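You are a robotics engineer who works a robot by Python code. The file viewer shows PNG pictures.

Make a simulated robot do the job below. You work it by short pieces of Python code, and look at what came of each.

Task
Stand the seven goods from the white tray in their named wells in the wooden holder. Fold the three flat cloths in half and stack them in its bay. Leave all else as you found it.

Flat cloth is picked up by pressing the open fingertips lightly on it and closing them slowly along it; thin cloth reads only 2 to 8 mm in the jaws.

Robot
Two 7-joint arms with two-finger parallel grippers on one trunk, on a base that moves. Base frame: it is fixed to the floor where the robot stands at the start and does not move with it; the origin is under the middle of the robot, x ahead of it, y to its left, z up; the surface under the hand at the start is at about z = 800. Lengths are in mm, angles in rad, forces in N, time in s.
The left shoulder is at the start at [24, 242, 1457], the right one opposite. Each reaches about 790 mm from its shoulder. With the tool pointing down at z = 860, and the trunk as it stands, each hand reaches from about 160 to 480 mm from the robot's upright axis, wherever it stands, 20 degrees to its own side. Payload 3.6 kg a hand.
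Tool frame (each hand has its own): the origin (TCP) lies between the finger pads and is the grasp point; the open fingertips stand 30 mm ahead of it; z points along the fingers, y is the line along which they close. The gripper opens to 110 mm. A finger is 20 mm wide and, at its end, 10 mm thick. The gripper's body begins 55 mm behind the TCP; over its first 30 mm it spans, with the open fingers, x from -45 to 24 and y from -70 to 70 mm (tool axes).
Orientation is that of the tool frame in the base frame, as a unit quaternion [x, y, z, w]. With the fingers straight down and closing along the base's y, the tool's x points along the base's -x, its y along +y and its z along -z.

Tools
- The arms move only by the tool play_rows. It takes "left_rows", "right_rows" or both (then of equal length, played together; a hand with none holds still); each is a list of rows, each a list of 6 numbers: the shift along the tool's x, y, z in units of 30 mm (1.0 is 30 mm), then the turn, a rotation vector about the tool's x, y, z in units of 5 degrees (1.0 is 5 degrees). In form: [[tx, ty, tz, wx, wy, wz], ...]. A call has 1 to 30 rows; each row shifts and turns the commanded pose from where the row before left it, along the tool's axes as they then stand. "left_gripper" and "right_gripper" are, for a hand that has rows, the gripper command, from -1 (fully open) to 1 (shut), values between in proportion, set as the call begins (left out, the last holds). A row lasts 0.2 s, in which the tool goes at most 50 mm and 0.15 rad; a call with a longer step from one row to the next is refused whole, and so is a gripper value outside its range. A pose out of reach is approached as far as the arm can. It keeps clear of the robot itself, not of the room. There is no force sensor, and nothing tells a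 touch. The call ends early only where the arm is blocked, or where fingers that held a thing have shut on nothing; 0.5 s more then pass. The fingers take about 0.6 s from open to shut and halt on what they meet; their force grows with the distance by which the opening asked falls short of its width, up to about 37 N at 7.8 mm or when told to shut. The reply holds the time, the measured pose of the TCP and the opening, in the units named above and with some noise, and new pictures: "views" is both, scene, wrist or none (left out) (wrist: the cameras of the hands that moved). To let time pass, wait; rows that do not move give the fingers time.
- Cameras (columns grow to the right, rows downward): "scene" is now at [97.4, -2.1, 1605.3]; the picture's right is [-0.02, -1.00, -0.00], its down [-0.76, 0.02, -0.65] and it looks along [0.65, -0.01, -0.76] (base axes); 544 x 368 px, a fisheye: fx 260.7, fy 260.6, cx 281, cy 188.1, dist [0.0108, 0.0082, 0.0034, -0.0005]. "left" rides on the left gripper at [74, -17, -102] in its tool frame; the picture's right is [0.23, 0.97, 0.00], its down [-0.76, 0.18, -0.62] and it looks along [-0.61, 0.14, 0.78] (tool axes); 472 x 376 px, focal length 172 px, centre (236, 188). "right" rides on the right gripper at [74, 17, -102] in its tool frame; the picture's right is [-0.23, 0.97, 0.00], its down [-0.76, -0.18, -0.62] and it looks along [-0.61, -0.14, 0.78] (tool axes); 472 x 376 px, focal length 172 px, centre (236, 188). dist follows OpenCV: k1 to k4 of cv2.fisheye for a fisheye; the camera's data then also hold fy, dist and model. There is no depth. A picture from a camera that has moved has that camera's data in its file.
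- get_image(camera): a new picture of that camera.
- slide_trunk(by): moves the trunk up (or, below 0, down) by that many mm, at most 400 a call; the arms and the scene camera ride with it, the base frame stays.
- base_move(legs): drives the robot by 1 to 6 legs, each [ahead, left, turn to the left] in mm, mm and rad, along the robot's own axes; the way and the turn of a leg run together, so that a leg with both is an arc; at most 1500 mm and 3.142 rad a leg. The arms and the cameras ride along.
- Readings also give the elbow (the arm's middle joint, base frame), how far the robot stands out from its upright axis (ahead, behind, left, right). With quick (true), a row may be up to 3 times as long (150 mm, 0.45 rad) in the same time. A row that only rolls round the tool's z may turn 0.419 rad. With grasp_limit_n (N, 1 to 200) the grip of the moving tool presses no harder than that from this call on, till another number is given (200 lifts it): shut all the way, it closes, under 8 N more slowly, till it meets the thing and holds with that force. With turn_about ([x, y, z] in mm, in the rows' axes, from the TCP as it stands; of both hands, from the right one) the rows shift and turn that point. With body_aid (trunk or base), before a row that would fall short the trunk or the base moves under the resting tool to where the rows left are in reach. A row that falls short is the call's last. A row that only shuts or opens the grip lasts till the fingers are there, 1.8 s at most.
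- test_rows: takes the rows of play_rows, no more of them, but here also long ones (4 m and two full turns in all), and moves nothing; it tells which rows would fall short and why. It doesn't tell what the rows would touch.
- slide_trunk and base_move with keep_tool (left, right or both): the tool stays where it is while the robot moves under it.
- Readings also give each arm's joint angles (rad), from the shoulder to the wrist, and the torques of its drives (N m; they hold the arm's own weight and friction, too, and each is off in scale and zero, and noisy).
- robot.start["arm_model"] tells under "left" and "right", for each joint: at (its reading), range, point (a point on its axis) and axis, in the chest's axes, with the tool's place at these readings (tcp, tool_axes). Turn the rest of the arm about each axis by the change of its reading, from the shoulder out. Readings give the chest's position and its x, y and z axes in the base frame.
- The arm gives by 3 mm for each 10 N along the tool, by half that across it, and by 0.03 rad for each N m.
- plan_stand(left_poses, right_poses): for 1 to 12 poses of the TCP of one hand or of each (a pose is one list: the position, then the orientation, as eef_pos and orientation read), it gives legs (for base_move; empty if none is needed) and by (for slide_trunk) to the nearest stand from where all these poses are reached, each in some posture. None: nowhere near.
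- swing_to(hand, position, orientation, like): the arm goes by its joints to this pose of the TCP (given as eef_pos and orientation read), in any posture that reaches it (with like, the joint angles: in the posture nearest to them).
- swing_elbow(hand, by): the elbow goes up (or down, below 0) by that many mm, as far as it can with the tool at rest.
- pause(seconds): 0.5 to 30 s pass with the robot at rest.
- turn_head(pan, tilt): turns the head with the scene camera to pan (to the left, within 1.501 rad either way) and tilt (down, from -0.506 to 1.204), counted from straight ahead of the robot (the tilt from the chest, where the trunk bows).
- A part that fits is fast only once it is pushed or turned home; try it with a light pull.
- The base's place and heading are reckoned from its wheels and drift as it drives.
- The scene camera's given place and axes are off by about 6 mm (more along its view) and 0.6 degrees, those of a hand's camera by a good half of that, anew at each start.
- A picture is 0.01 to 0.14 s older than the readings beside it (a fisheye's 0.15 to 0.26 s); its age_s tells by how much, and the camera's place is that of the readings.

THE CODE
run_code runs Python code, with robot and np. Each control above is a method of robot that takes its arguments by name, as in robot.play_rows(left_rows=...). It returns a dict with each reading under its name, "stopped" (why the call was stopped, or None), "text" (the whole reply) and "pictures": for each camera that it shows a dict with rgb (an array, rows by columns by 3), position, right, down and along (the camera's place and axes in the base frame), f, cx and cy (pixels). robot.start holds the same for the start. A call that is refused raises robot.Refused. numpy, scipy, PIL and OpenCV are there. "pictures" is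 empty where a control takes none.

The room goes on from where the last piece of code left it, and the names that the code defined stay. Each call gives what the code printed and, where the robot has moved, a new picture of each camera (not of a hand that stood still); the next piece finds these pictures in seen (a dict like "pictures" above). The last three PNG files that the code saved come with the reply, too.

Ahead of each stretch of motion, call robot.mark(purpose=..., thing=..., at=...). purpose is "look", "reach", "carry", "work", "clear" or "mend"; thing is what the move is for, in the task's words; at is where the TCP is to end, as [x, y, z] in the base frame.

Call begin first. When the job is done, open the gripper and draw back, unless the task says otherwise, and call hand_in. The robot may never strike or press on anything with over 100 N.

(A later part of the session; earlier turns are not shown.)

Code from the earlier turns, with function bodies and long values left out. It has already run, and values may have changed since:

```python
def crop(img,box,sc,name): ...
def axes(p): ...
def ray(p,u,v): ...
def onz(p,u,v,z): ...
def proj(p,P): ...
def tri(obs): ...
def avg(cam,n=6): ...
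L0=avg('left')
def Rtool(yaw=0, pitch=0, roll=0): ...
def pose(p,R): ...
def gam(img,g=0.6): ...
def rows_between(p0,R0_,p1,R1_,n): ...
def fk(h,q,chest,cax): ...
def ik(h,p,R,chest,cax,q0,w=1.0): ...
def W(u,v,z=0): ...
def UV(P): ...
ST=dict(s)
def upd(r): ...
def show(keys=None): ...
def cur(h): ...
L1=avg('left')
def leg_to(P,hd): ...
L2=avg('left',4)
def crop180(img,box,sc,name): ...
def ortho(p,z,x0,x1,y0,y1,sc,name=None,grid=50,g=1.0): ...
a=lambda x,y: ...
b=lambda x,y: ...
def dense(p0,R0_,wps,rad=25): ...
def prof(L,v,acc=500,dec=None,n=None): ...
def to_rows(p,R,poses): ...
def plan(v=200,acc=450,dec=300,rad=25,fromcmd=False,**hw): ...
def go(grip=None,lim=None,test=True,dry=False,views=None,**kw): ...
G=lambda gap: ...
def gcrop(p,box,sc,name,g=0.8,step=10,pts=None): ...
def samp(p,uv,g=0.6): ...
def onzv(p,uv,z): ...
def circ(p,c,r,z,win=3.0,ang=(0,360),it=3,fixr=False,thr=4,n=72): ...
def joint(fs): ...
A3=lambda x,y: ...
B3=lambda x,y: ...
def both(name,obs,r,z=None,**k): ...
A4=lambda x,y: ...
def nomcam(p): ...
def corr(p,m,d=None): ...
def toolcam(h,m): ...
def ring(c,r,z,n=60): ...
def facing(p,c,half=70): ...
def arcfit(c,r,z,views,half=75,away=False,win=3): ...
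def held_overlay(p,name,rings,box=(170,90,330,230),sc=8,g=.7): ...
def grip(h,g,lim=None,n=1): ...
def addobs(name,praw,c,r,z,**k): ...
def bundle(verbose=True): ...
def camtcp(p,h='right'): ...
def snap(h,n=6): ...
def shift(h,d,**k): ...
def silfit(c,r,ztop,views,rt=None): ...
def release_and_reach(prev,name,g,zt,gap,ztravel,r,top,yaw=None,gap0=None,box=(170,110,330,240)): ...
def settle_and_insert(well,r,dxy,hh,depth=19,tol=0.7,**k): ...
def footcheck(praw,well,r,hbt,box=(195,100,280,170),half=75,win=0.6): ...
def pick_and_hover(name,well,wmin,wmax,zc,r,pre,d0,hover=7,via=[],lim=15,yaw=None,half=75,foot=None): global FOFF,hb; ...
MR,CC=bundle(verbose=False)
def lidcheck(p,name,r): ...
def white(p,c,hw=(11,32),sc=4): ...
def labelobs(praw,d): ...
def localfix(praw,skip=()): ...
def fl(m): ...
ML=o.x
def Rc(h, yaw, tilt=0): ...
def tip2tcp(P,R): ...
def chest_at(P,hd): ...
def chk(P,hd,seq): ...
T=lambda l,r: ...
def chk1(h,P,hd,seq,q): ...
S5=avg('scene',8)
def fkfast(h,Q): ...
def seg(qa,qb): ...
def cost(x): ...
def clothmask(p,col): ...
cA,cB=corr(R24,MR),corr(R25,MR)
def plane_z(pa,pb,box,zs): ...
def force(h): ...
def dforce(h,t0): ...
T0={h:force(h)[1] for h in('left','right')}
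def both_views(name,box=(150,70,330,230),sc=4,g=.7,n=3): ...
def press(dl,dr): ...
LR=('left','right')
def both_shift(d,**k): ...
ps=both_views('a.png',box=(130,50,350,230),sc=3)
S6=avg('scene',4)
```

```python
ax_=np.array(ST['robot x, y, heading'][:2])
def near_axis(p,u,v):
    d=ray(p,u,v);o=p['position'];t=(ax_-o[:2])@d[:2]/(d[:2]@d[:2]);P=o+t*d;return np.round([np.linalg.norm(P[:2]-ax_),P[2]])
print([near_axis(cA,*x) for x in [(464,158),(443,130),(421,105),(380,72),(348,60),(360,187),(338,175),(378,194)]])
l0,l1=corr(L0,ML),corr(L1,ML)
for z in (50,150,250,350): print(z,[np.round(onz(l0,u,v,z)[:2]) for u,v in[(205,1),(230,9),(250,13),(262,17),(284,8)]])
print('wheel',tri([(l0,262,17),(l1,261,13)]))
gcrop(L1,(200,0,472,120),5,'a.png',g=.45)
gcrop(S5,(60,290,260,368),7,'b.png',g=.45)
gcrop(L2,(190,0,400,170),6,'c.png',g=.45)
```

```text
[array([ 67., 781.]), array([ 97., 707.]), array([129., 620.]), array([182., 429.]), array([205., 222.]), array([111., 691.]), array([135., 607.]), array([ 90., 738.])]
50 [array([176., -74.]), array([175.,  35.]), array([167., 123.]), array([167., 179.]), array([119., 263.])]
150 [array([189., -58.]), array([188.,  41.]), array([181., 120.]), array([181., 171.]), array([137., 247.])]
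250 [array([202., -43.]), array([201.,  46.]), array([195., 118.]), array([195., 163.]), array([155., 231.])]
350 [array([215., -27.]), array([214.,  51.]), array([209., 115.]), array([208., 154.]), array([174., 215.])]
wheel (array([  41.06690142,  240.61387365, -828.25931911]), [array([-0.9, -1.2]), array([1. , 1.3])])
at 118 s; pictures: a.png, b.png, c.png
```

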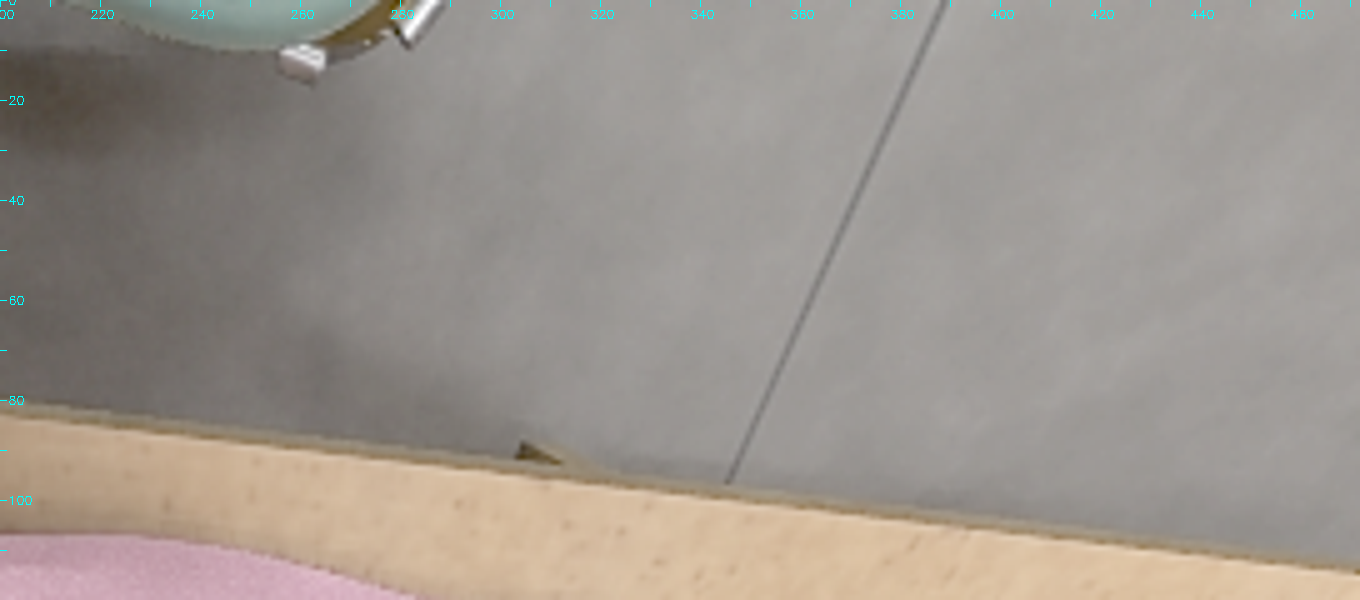

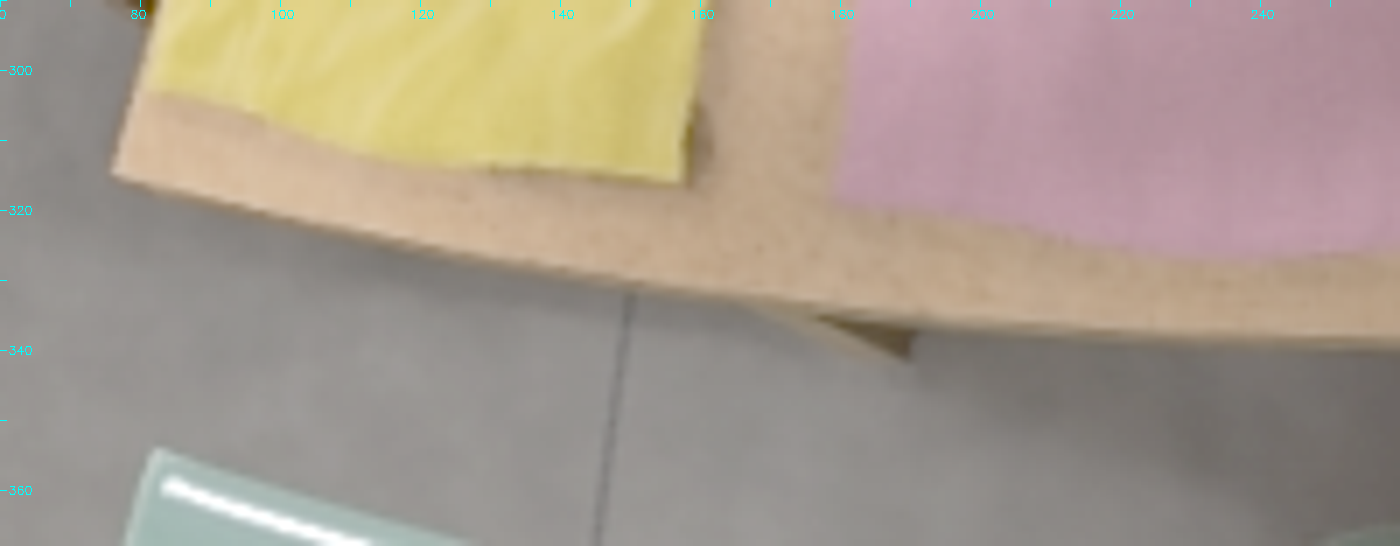

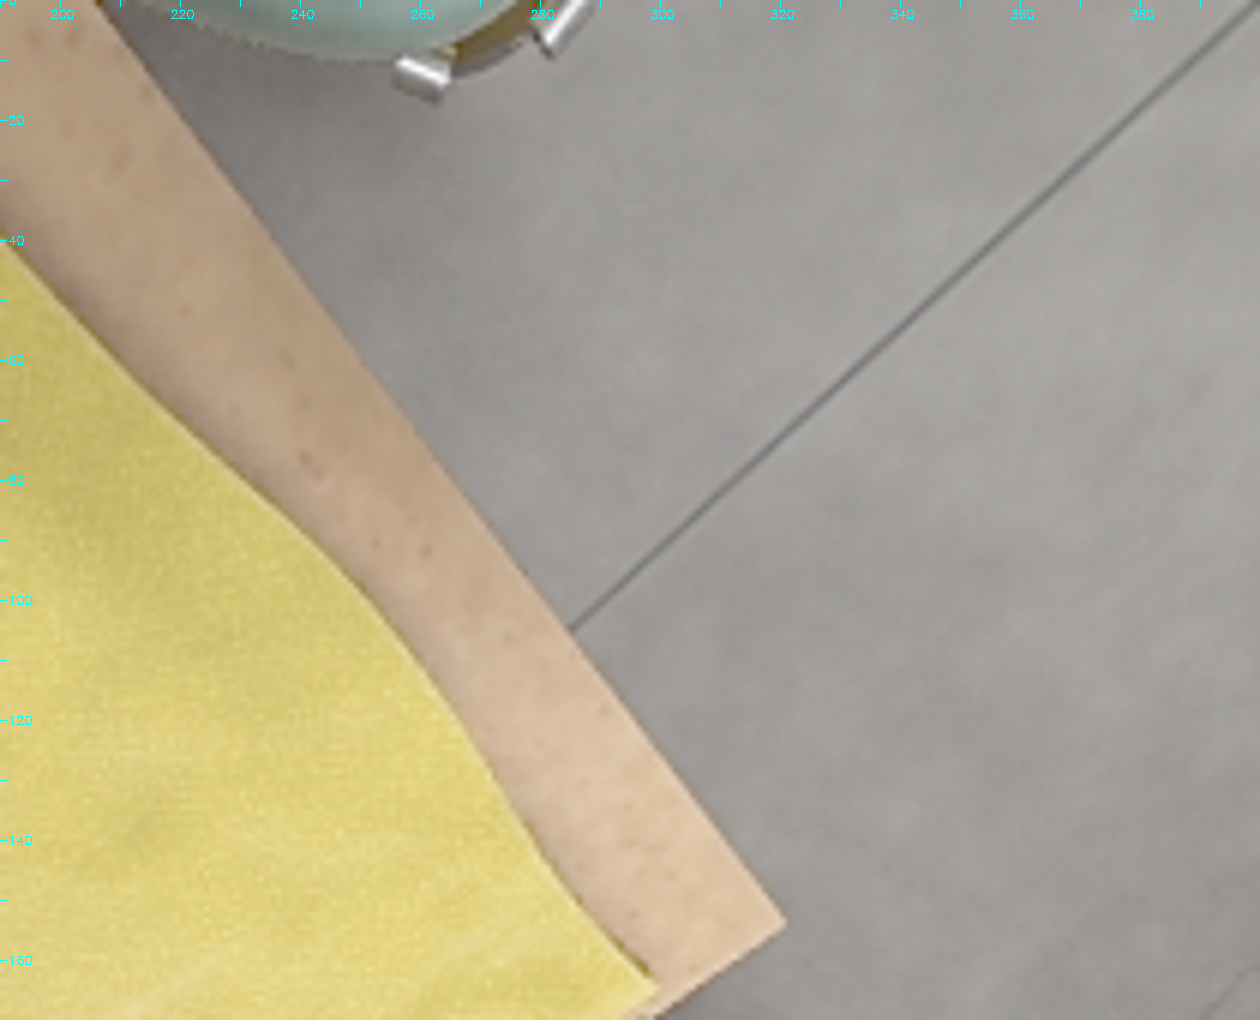

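```python
print(np.round(UV(onz(l1,304,88,0))),np.round(UV(onz(S5,190,341.5,0))),tri([(l1,304,88),(S5,190,341.5)]))
def tips(h): p,R=cur(h);return p+30*R[:,2]
HA=np.radians(3.1);hu=np.array([np.cos(HA),np.sin(HA),0]);hv=np.array([-np.sin(HA),np.cos(HA),0])
for uu,vv in((150,290),(150,310),(160,300)):
    print(uu,vv)
    for h,sg in(('left',1),('right',-1)):
        q=np.array(ST[h+'_joint angles'])
        chk1(h,W(uu,vv),.1,[(np.round(np.array([x,410+(x-700)*.054,z])+sg*108*hv),3,t) for x,z,t in((815,945,35),(775,925,30),(655,812,30))],q)
```

```text
[436. 430.   0.] [443. 410.   0.] (array([343.73204431, 275.1924842 , 548.7428992 ]), [array([-1.1, -0.6]), array([-0.9, -0.4])])
150 290
left [809. 524. 945.] 35 [ 1.47  0.32 -1.59  1.02  1.3  -1.11 -0.43] 0.0 [ 433.  654. 1177.]
left [769. 522. 925.] 30 [ 1.46  0.4  -1.62  1.18  1.35 -1.2  -0.34] 0.0 [ 425.  675. 1174.]
left [649. 515. 812.] 30 [ 1.2   0.57 -1.68  1.58  0.94 -1.2   0.06] 0.0 [ 374.  721. 1110.]
right [821. 308. 945.] 35 [ 1.45  0.12 -1.54  0.91  1.22 -1.25 -0.2 ] 0.0 [ 496.   96. 1170.]
right [781. 306. 925.] 30 [ 1.42  0.18 -1.56  1.08  1.29 -1.36 -0.1 ] 0.0 [ 495.   75. 1162.]
right [661. 300. 812.] 30 [ 1.19  0.31 -1.67  1.47  0.98 -1.42  0.31] 0.0 [ 466.   33. 1093.]
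150 310
left [809. 524. 945.] 35 [ 1.48  0.27 -1.61  0.98  1.31 -1.11 -0.41] 0.0 [ 436.  659. 1179.]
left [769. 522. 925.] 30 [ 1.47  0.34 -1.63  1.15  1.36 -1.2  -0.31] 0.0 [ 428.  680. 1175.]
left [649. 515. 812.] 30 [ 1.22  0.52 -1.7   1.56  0.95 -1.22  0.1 ] 0.0 [ 381.  727. 1110.]
right [821. 308. 945.] 35 [ 1.44  0.17 -1.52  0.96  1.21 -1.25 -0.22] 0.0 [ 494.   98. 1168.]
right [781. 306. 925.] 30 [ 1.42  0.24 -1.54  1.12  1.28 -1.36 -0.12] 0.0 [ 492.   78. 1161.]
right [661. 300. 812.] 30 [ 1.17  0.36 -1.65  1.51  0.96 -1.41  0.28] 0.0 [ 460.   35. 1092.]
160 300
left [809. 524. 945.] 35 [ 1.47  0.33 -1.59  1.08  1.28 -1.14 -0.37] 0.0 [ 441.  668. 1177.]
left [769. 522. 925.] 30 [ 1.46  0.4  -1.62  1.23  1.33 -1.23 -0.28] 0.0 [ 433.  687. 1173.]
left [649. 515. 812.] 30 [ 1.2   0.56 -1.68  1.62  0.93 -1.24  0.11] 0.0 [ 384.  730. 1108.]
right [821. 308. 945.] 35 [ 1.43  0.18 -1.52  1.02  1.2  -1.29 -0.16] 0.0 [ 505.   87. 1166.]
right [781. 306. 925.] 30 [ 1.41  0.24 -1.54  1.17  1.27 -1.39 -0.06] 0.0 [ 503.   69. 1158.]
right [661. 300. 812.] 30 [ 1.16  0.35 -1.65  1.53  0.96 -1.45  0.32] 0.0 [ 470.   30. 1089.]
at 118 s; pictures: none, as the robot has not moved
```

```python
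robot.mark(purpose='carry',thing='folded blue cloth to the bay',at=[665,300,838])
lg=leg_to(W(150,300),0.1);lg[2]=0.0;lg=leg_to(W(150,300),ST['robot x, y, heading'][2]);print(lg)
r=upd(robot.base_move(legs=[lg]));show(['t','left_eef_pos','right_eef_pos','left_finger_gap','right_finger_gap','robot x, y, heading'])
S7=avg('scene',8);L7=snap('left',6);R26=snap('right',6)
ortho(corr(R26,MR),838,560,840,180,600,3,'a.png',grid=20,g=.6)
ortho(corr(L7,ML),838,560,840,180,600,3,'b.png',grid=20,g=.6)
ortho(S7,838,560,840,180,600,3,'c.png',grid=20,g=.6)
```

```text
[11.353284018769795, 357.29154471548617, 0.0]
t 120.4
left_eef_pos [501.2, 324.3, 978.0]
right_eef_pos [519.8, 109.1, 978.3]
left_finger_gap 2.3
right_finger_gap 2.3
robot x, y, heading [111.7, 327.2, 0.104]
tcp by cam [500.85 323.86 977.91] reading [501.2, 324.3, 978.0]
tcp by cam [520.1  109.41 978.04] reading [519.8, 109.1, 978.3]
at 121 s; pictures: scene, right, left, a.png, b.png, c.png
```

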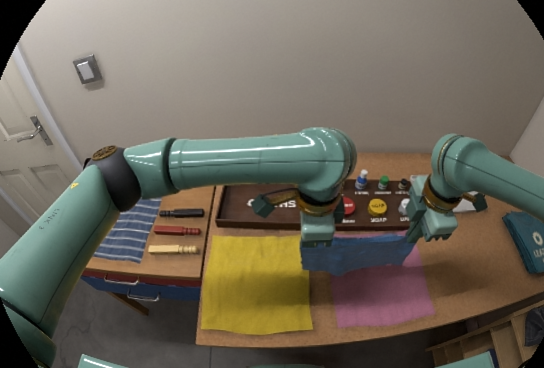

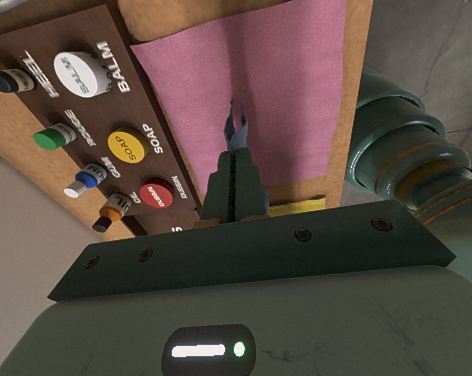

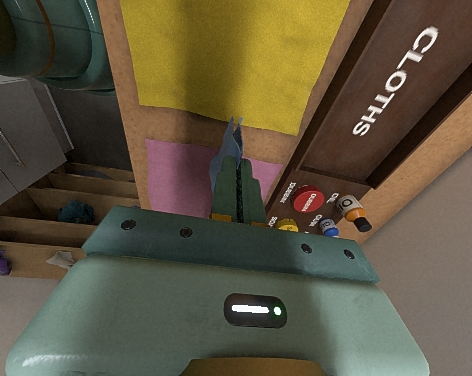

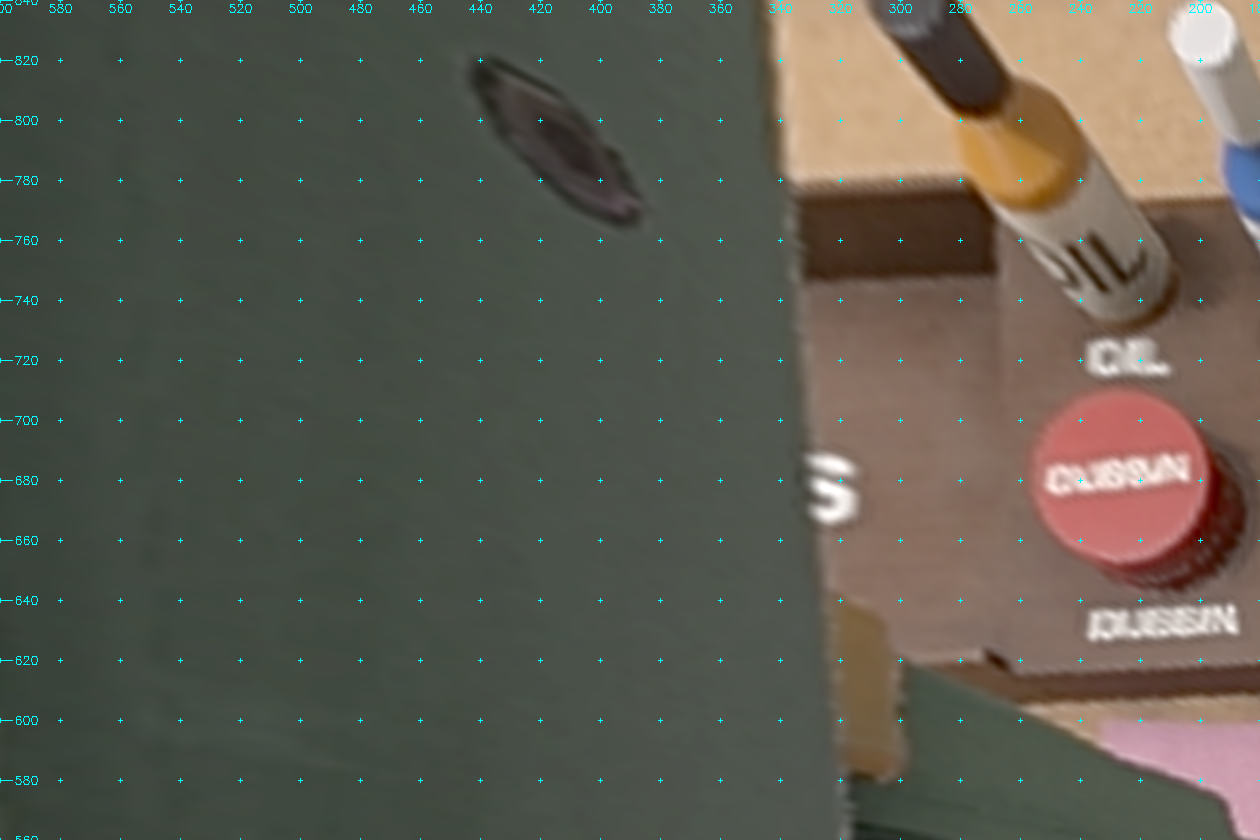

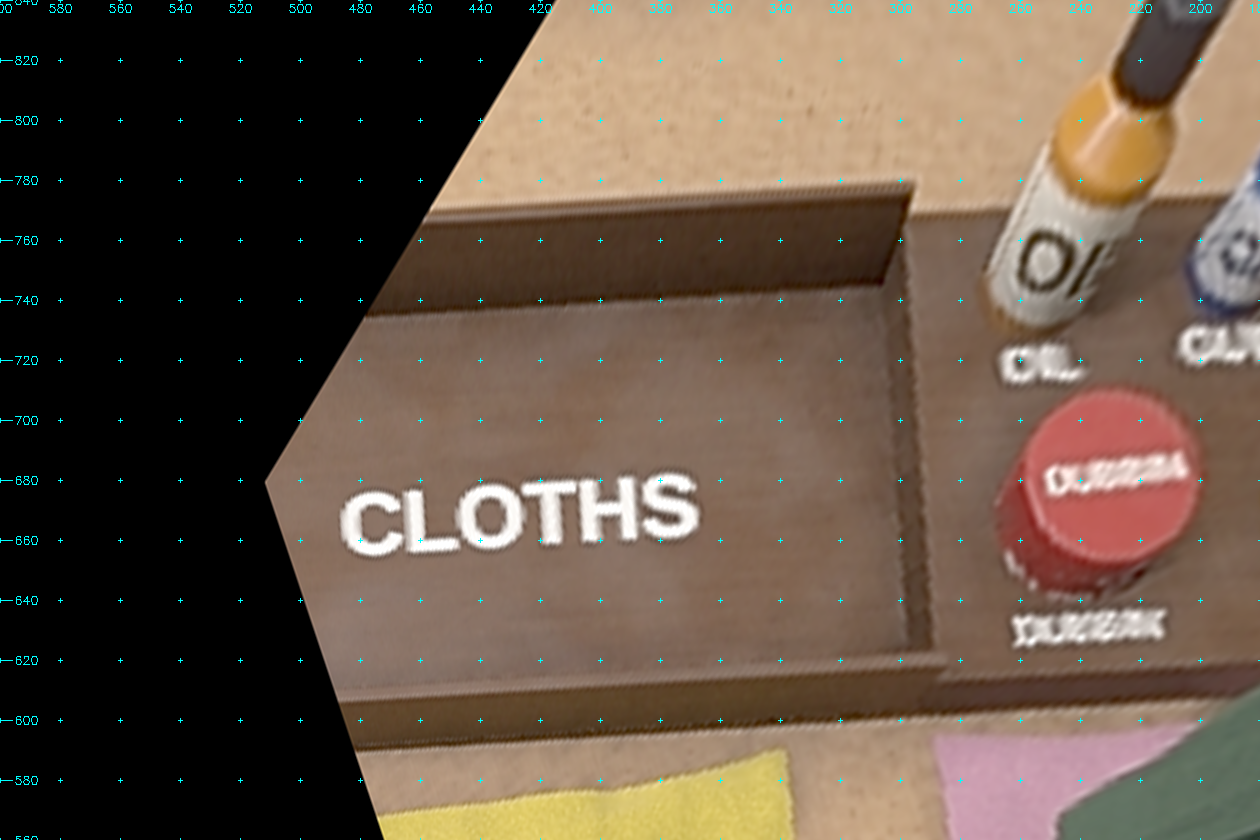

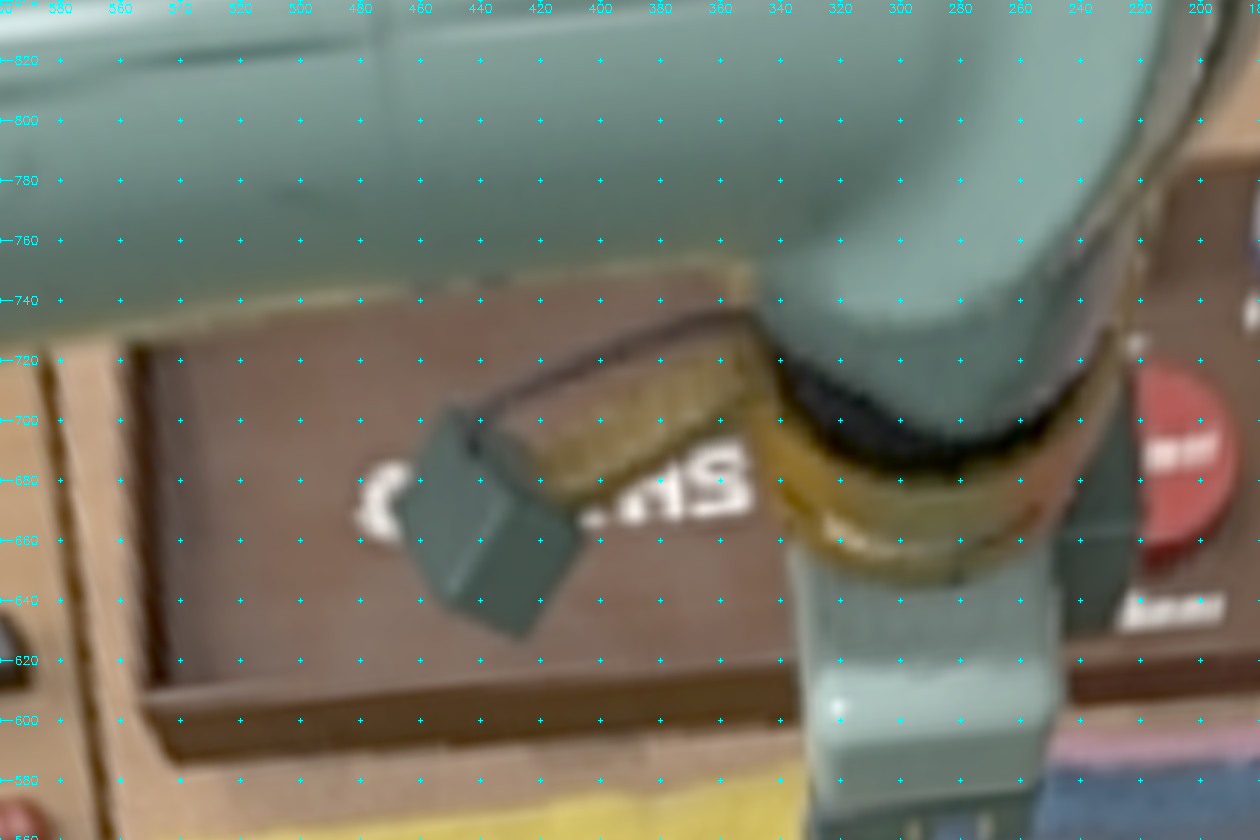

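```python
def pair_state():
    a,b=tips('left'),tips('right');d=a-b;R=cur('left')[1];yaw=np.degrees(np.arctan2(-d[0],d[1]))
    tilt=np.degrees(np.arctan2(R[:,2]@[np.cos(np.radians(yaw)),np.sin(np.radians(yaw)),0],-R[2,2]))
    return np.r_[(a+b)/2,yaw,tilt,np.hypot(d[0],d[1])/2,d[2]/2]
def pair_pose(h,x):
    sg=1 if h=='left' else -1;y=np.radians(x[3]);R=Rc(h,x[3],x[4])
    return tip2tcp(x[:3]+sg*np.array([-np.sin(y)*x[5],np.cos(y)*x[5],x[6]]),R),R
def pair(wps,v=150,acc=300,dec=200,rad=30,grip=None,dry=False):
    X=[pair_state()]
    for w in wps: X.append(np.r_[w,X[-1][len(w):]])
    X=np.array(X,float);L=[max(np.linalg.norm(X[i+1,:3]-X[i,:3]),4*abs(X[i+1,4]-X[i,4]),4*abs(X[i+1,3]-X[i,3]),1e-3) for i in range(len(wps))];K=np.r_[0,np.cumsum(L)]
    lin=lambda t:np.array([np.interp(t,K,X[:,j]) for j in range(7)])
    def f(t):
        for i in range(1,len(K)-1):
            r=min(rad,L[i-1]/2,L[i]/2)
            if abs(t-K[i])<r: a=(t-K[i]+r)/(2*r);return (1-a)**2*lin(K[i]-r)+2*a*(1-a)*X[i]+a*a*lin(K[i]+r)
        return lin(t)
    xs=[f(t) for t in prof(K[-1],v,acc,dec)];rows={h+'_rows':to_rows(*cur(h),[pair_pose(h,x) for x in xs]) for h in LR};n=len(xs)
    assert n<=30,n
    t=robot.test_rows(**rows)['text']
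    if dry or 'every row is in reach' not in t: print('TEST',n,t);return None
    ex={} if grip is None else {h+'_gripper':float(grip) for h in LR}
    r=upd(robot.play_rows(**rows,**ex))
    if r['stopped'] or 'out of reach' in r['text']: print(r['text'])
    print('n',n,'pair',np.round(pair_state(),1),'gaps',ST['left_finger_gap'],ST['right_finger_gap'],ST['left_joint angles'],ST['right_joint angles'])
    return r
BC=np.array([696,426.5]);BY=3.1
def B(x,z,tilt): return [x,BC[1]+(x-BC[0])*np.tan(np.radians(BY)),z,BY,tilt]
print(pair_state())
r=pair([[565,410,965,BY,8],B(700,965,22),B(816,963,33),B(818,926,33)],v=170,dec=150)
if r:
    L8=snap('left',5);R27=snap('right',5);S8=avg('scene',4)
    ortho(corr(R27,MR),832,600,880,200,620,3,'a.png',grid=20,g=.6)
    ortho(corr(L8,ML),832,600,880,200,620,3,'b.png',grid=20,g=.6)
    crop(gam(S8['rgb'],.7),(190,110,380,250),7,'c.png')
```

```text
[ 5.10338077e+02  2.16664768e+02  9.47973768e+02  5.11737649e+00
 -2.18201407e-01  1.07609426e+02 -6.31070004e-02]
n 19 pair [8.180e+02 4.328e+02 9.269e+02 3.100e+00 3.290e+01 1.083e+02 4.000e-01] gaps 2.3 2.3 [1.311, 0.236, -1.244, 0.908, 1.143, -1.25, -0.552] [1.353, 0.096, -1.356, 0.845, 1.127, -1.295, -0.307]
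tcp by cam [795.52 540.21 952.03] reading [795.8, 539.9, 952.5]
tcp by cam [807.68 324.95 952.18] reading [807.5, 323.9, 951.7]
at 129 s; pictures: scene, right, left, a.png, b.png, c.png
```

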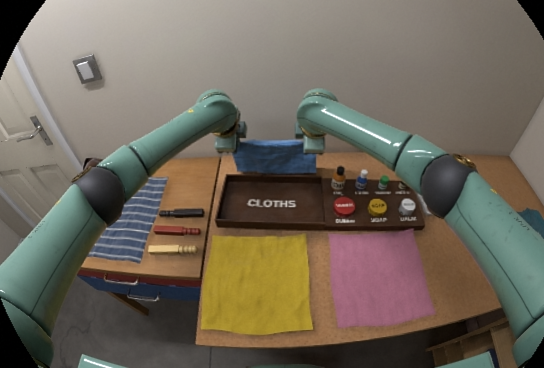

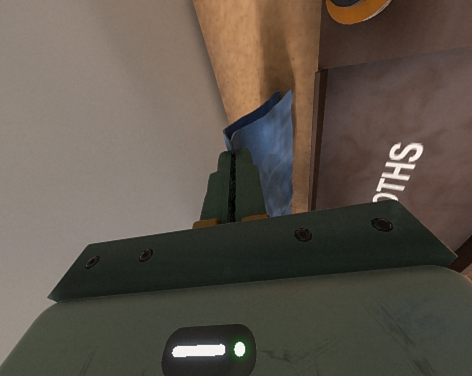

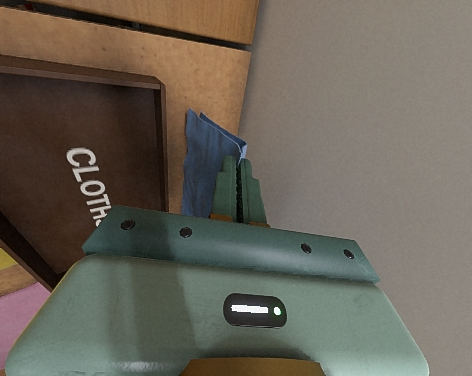

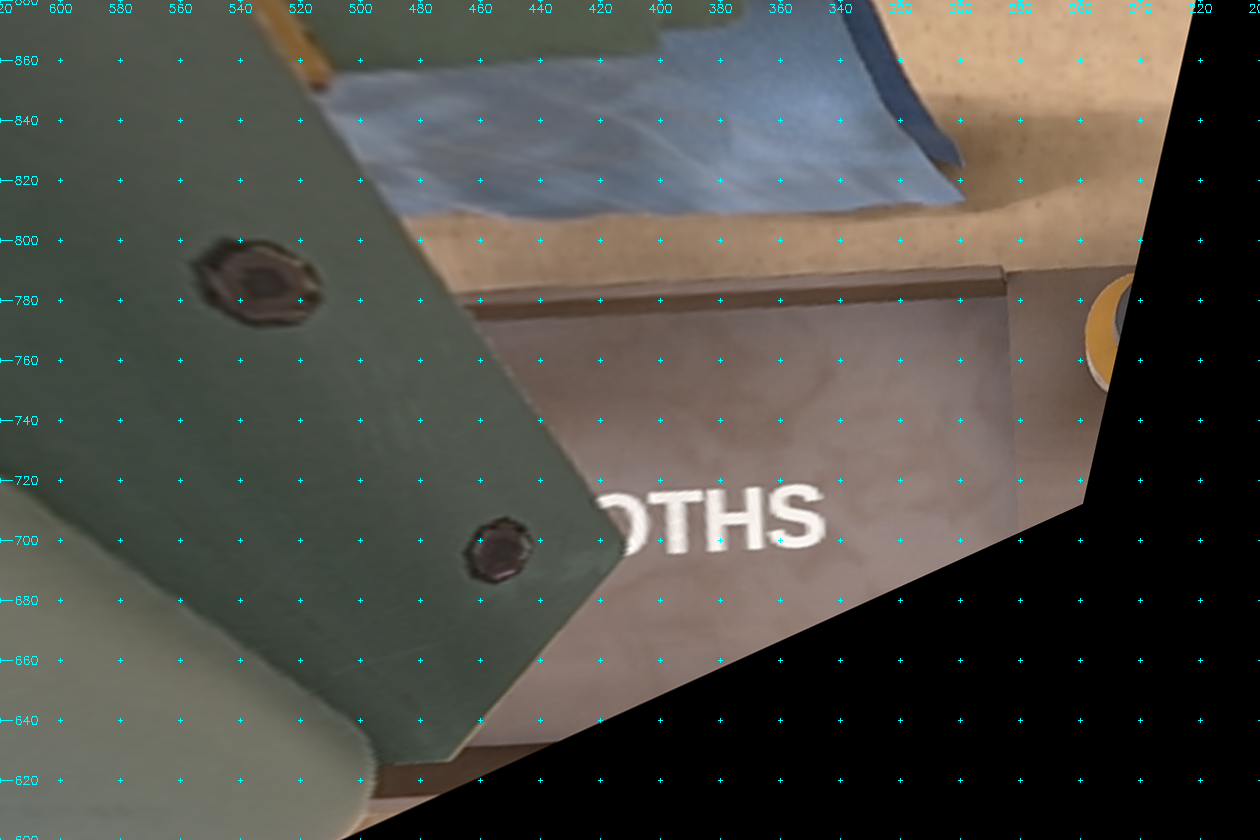

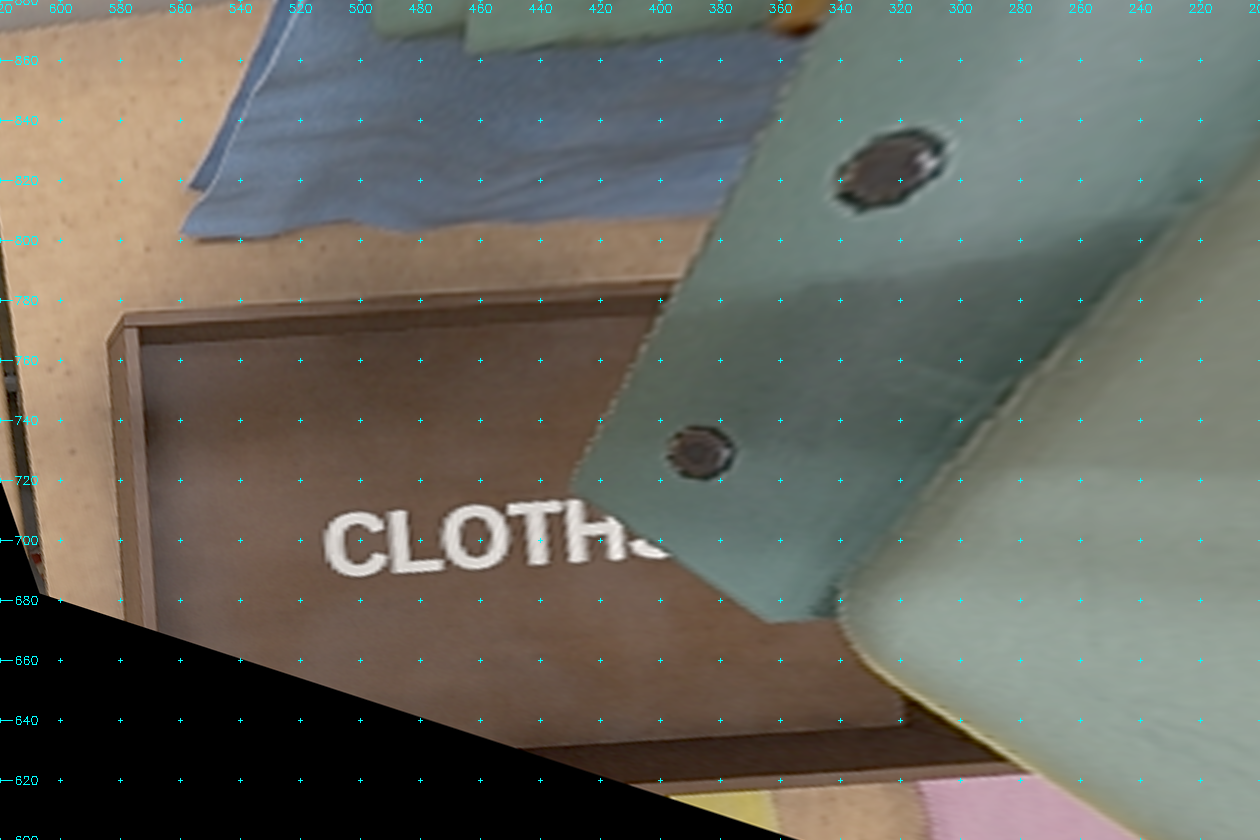

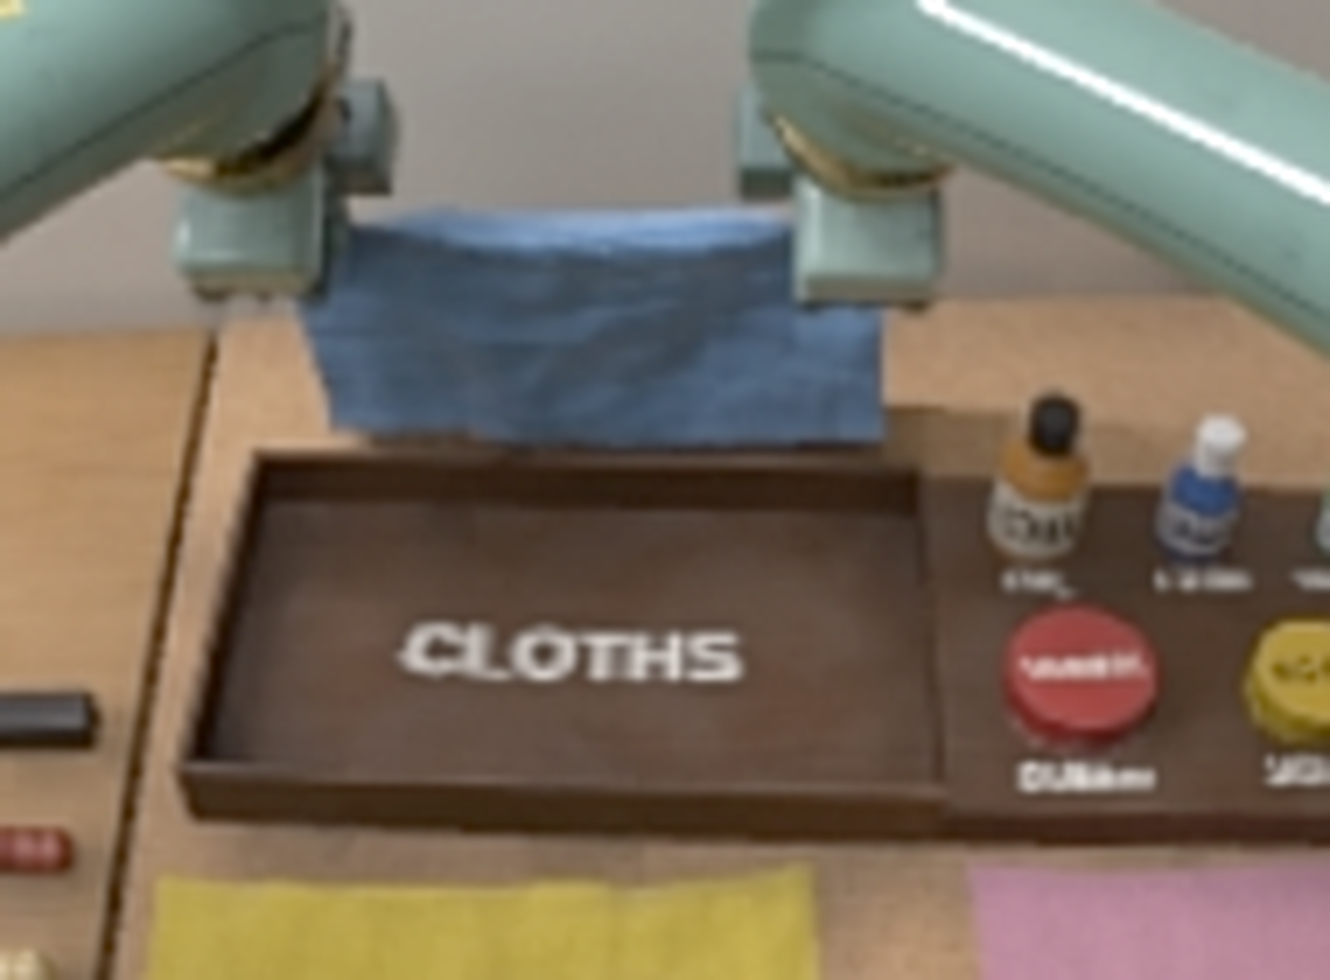

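```python
BC=np.array([699,429.0])
r=pair([B(775,903,33),B(700,850,32),B(657,826,30)],v=70,acc=200,dec=80)
def lookbay(z=808):
    global Lc,Rc_,Sc
    Lc=snap('left',5);Rc_=snap('right',5);Sc=avg('scene',4)
    ortho(corr(Rc_,MR),z,590,820,240,620,3.5,'a.png',grid=20,g=.6)
    ortho(corr(Lc,ML),z,590,820,240,620,3.5,'b.png',grid=20,g=.6)
    crop(gam(Sc['rgb'],.7),(200,150,350,245),9,'c.png')
if r: lookbay()
```

```text
n 17 pair [6.571e+02 4.260e+02 8.254e+02 2.900e+00 3.030e+01 1.081e+02 2.000e-01] gaps 2.3 2.3 [0.998, 0.555, -1.347, 1.609, 0.92, -1.381, -0.073] [1.082, 0.342, -1.487, 1.524, 0.942, -1.527, 0.236]
tcp by cam [636.33 533.4  851.49] reading [636.5, 533.2, 851.5]
tcp by cam [647.81 318.36 851.52] reading [647.4, 317.2, 851.1]
at 133 s; pictures: scene, right, left, a.png, b.png, c.png
```

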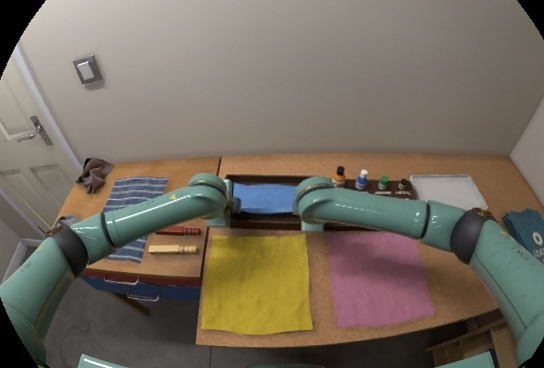

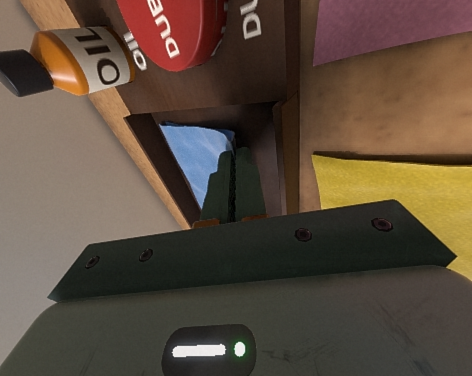

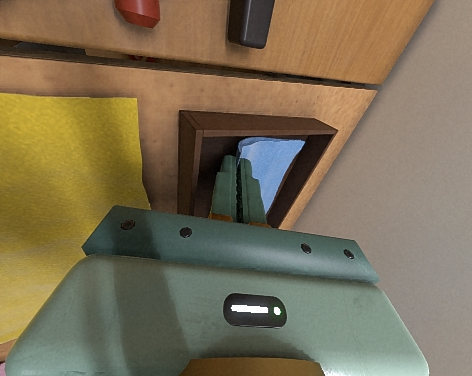

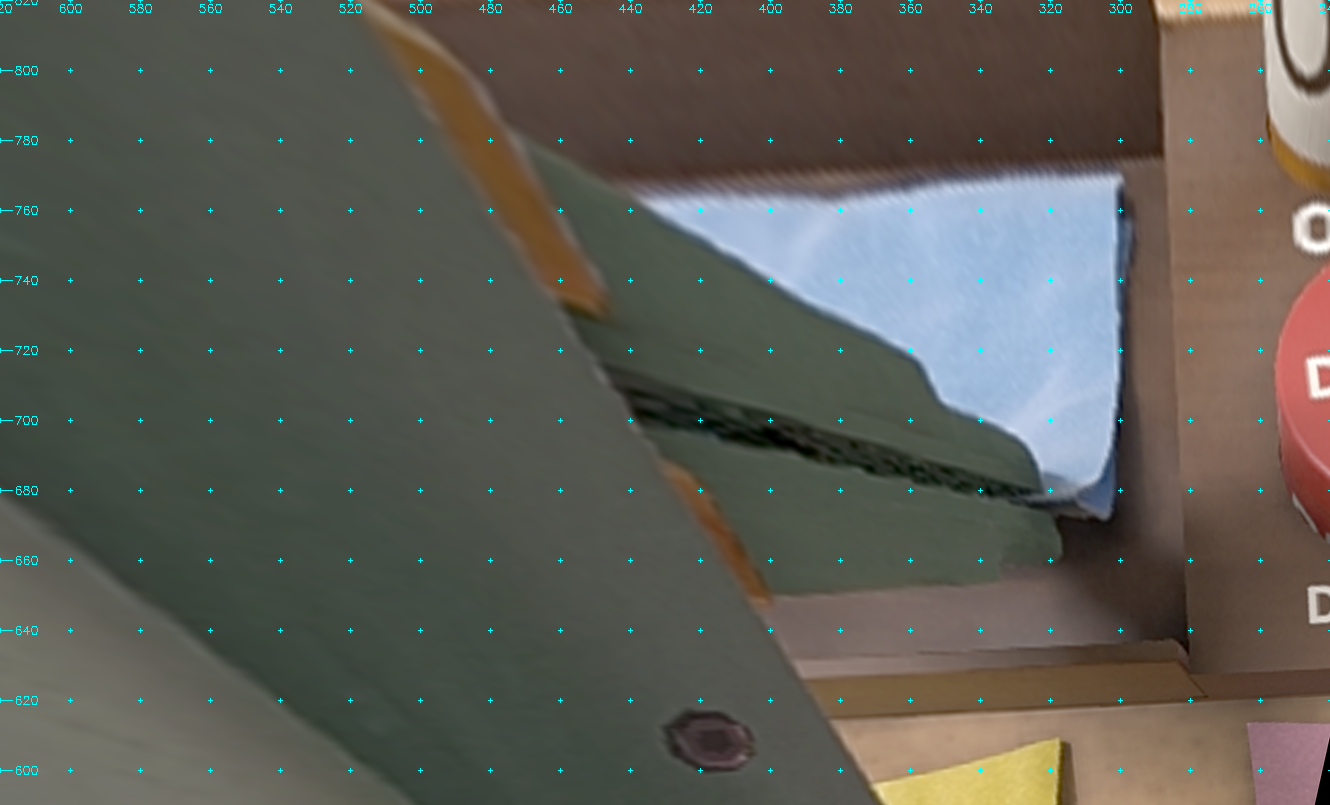

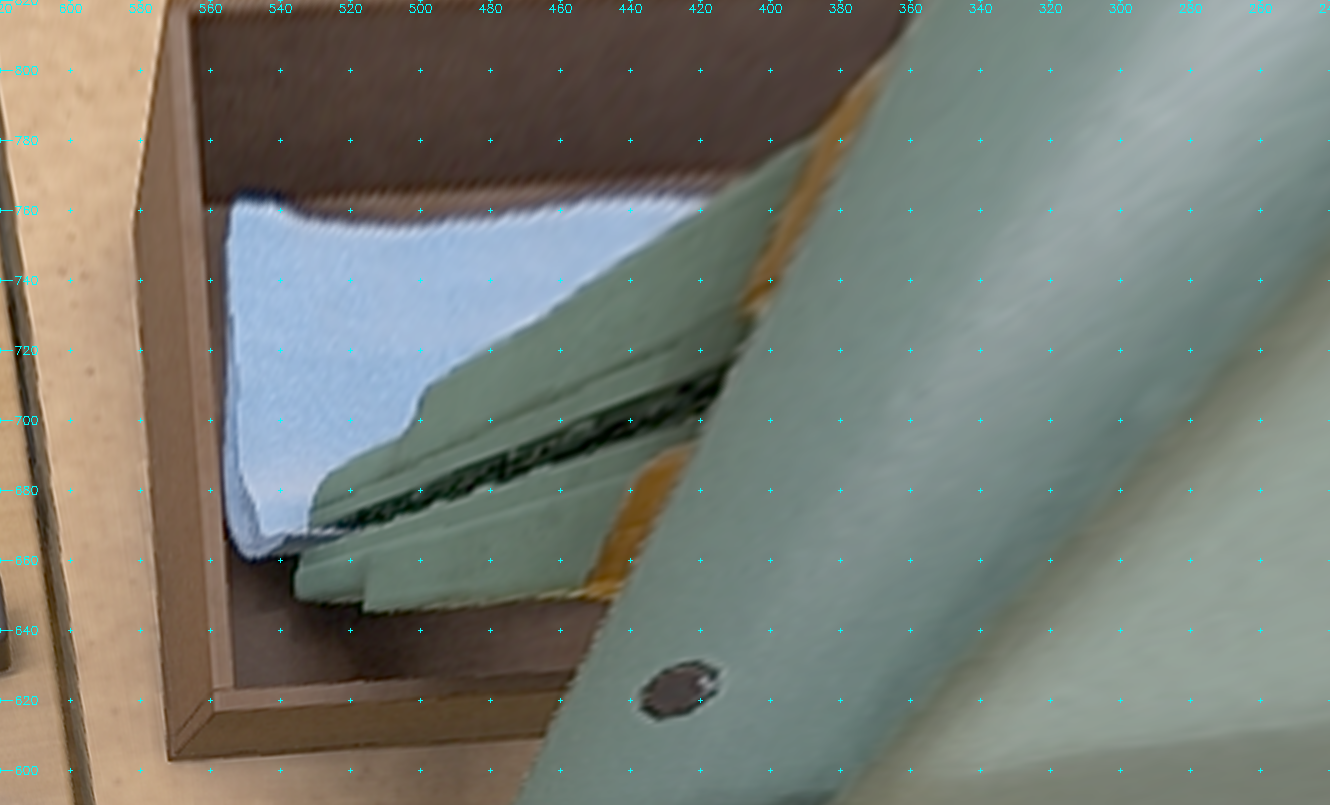

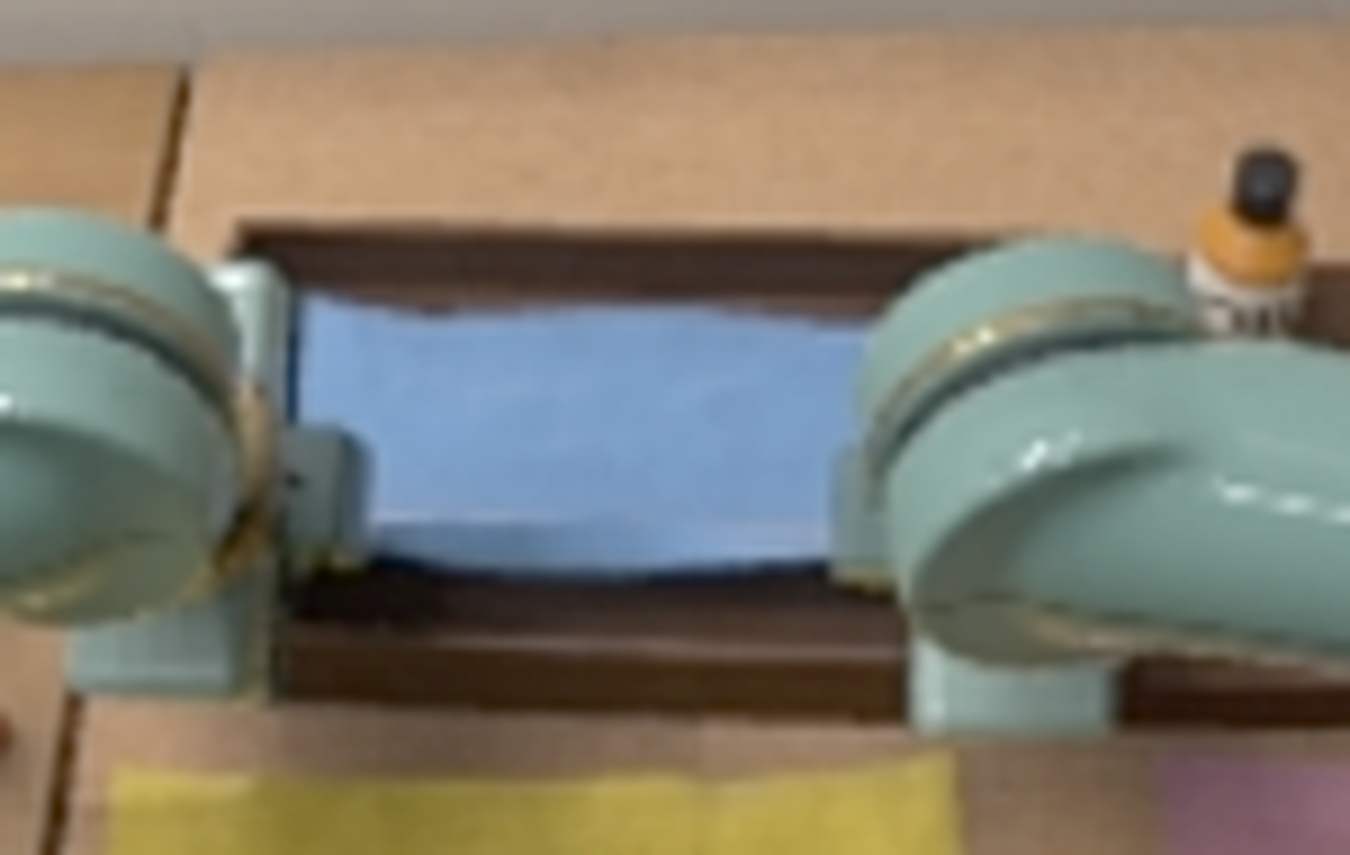

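```python
robot.mark(purpose='clear',thing='blue cloth',at=[600,315,925])
grip(LR,G(18),200)
r=pair([B(640,852,30),B(612,900,20)],v=120,acc=200,dec=200)
if r: lookbay()
```

```text
gap 18.2 18.2 t 133.8
n 7 pair [6.126e+02 4.243e+02 9.005e+02 3.200e+00 2.000e+01 1.082e+02 5.000e-01] gaps 18.2 18.2 [1.129, 0.628, -1.295, 1.831, 1.367, -1.751, 0.061] [1.211, 0.396, -1.417, 1.74, 1.391, -1.847, 0.363]
tcp by cam [596.22 531.92 929.08] reading [596.4, 531.8, 929.2]
tcp by cam [608.57 316.73 928.55] reading [608.4, 315.6, 928.2]
at 136 s; pictures: scene, right, left, a.png, b.png, c.png
```

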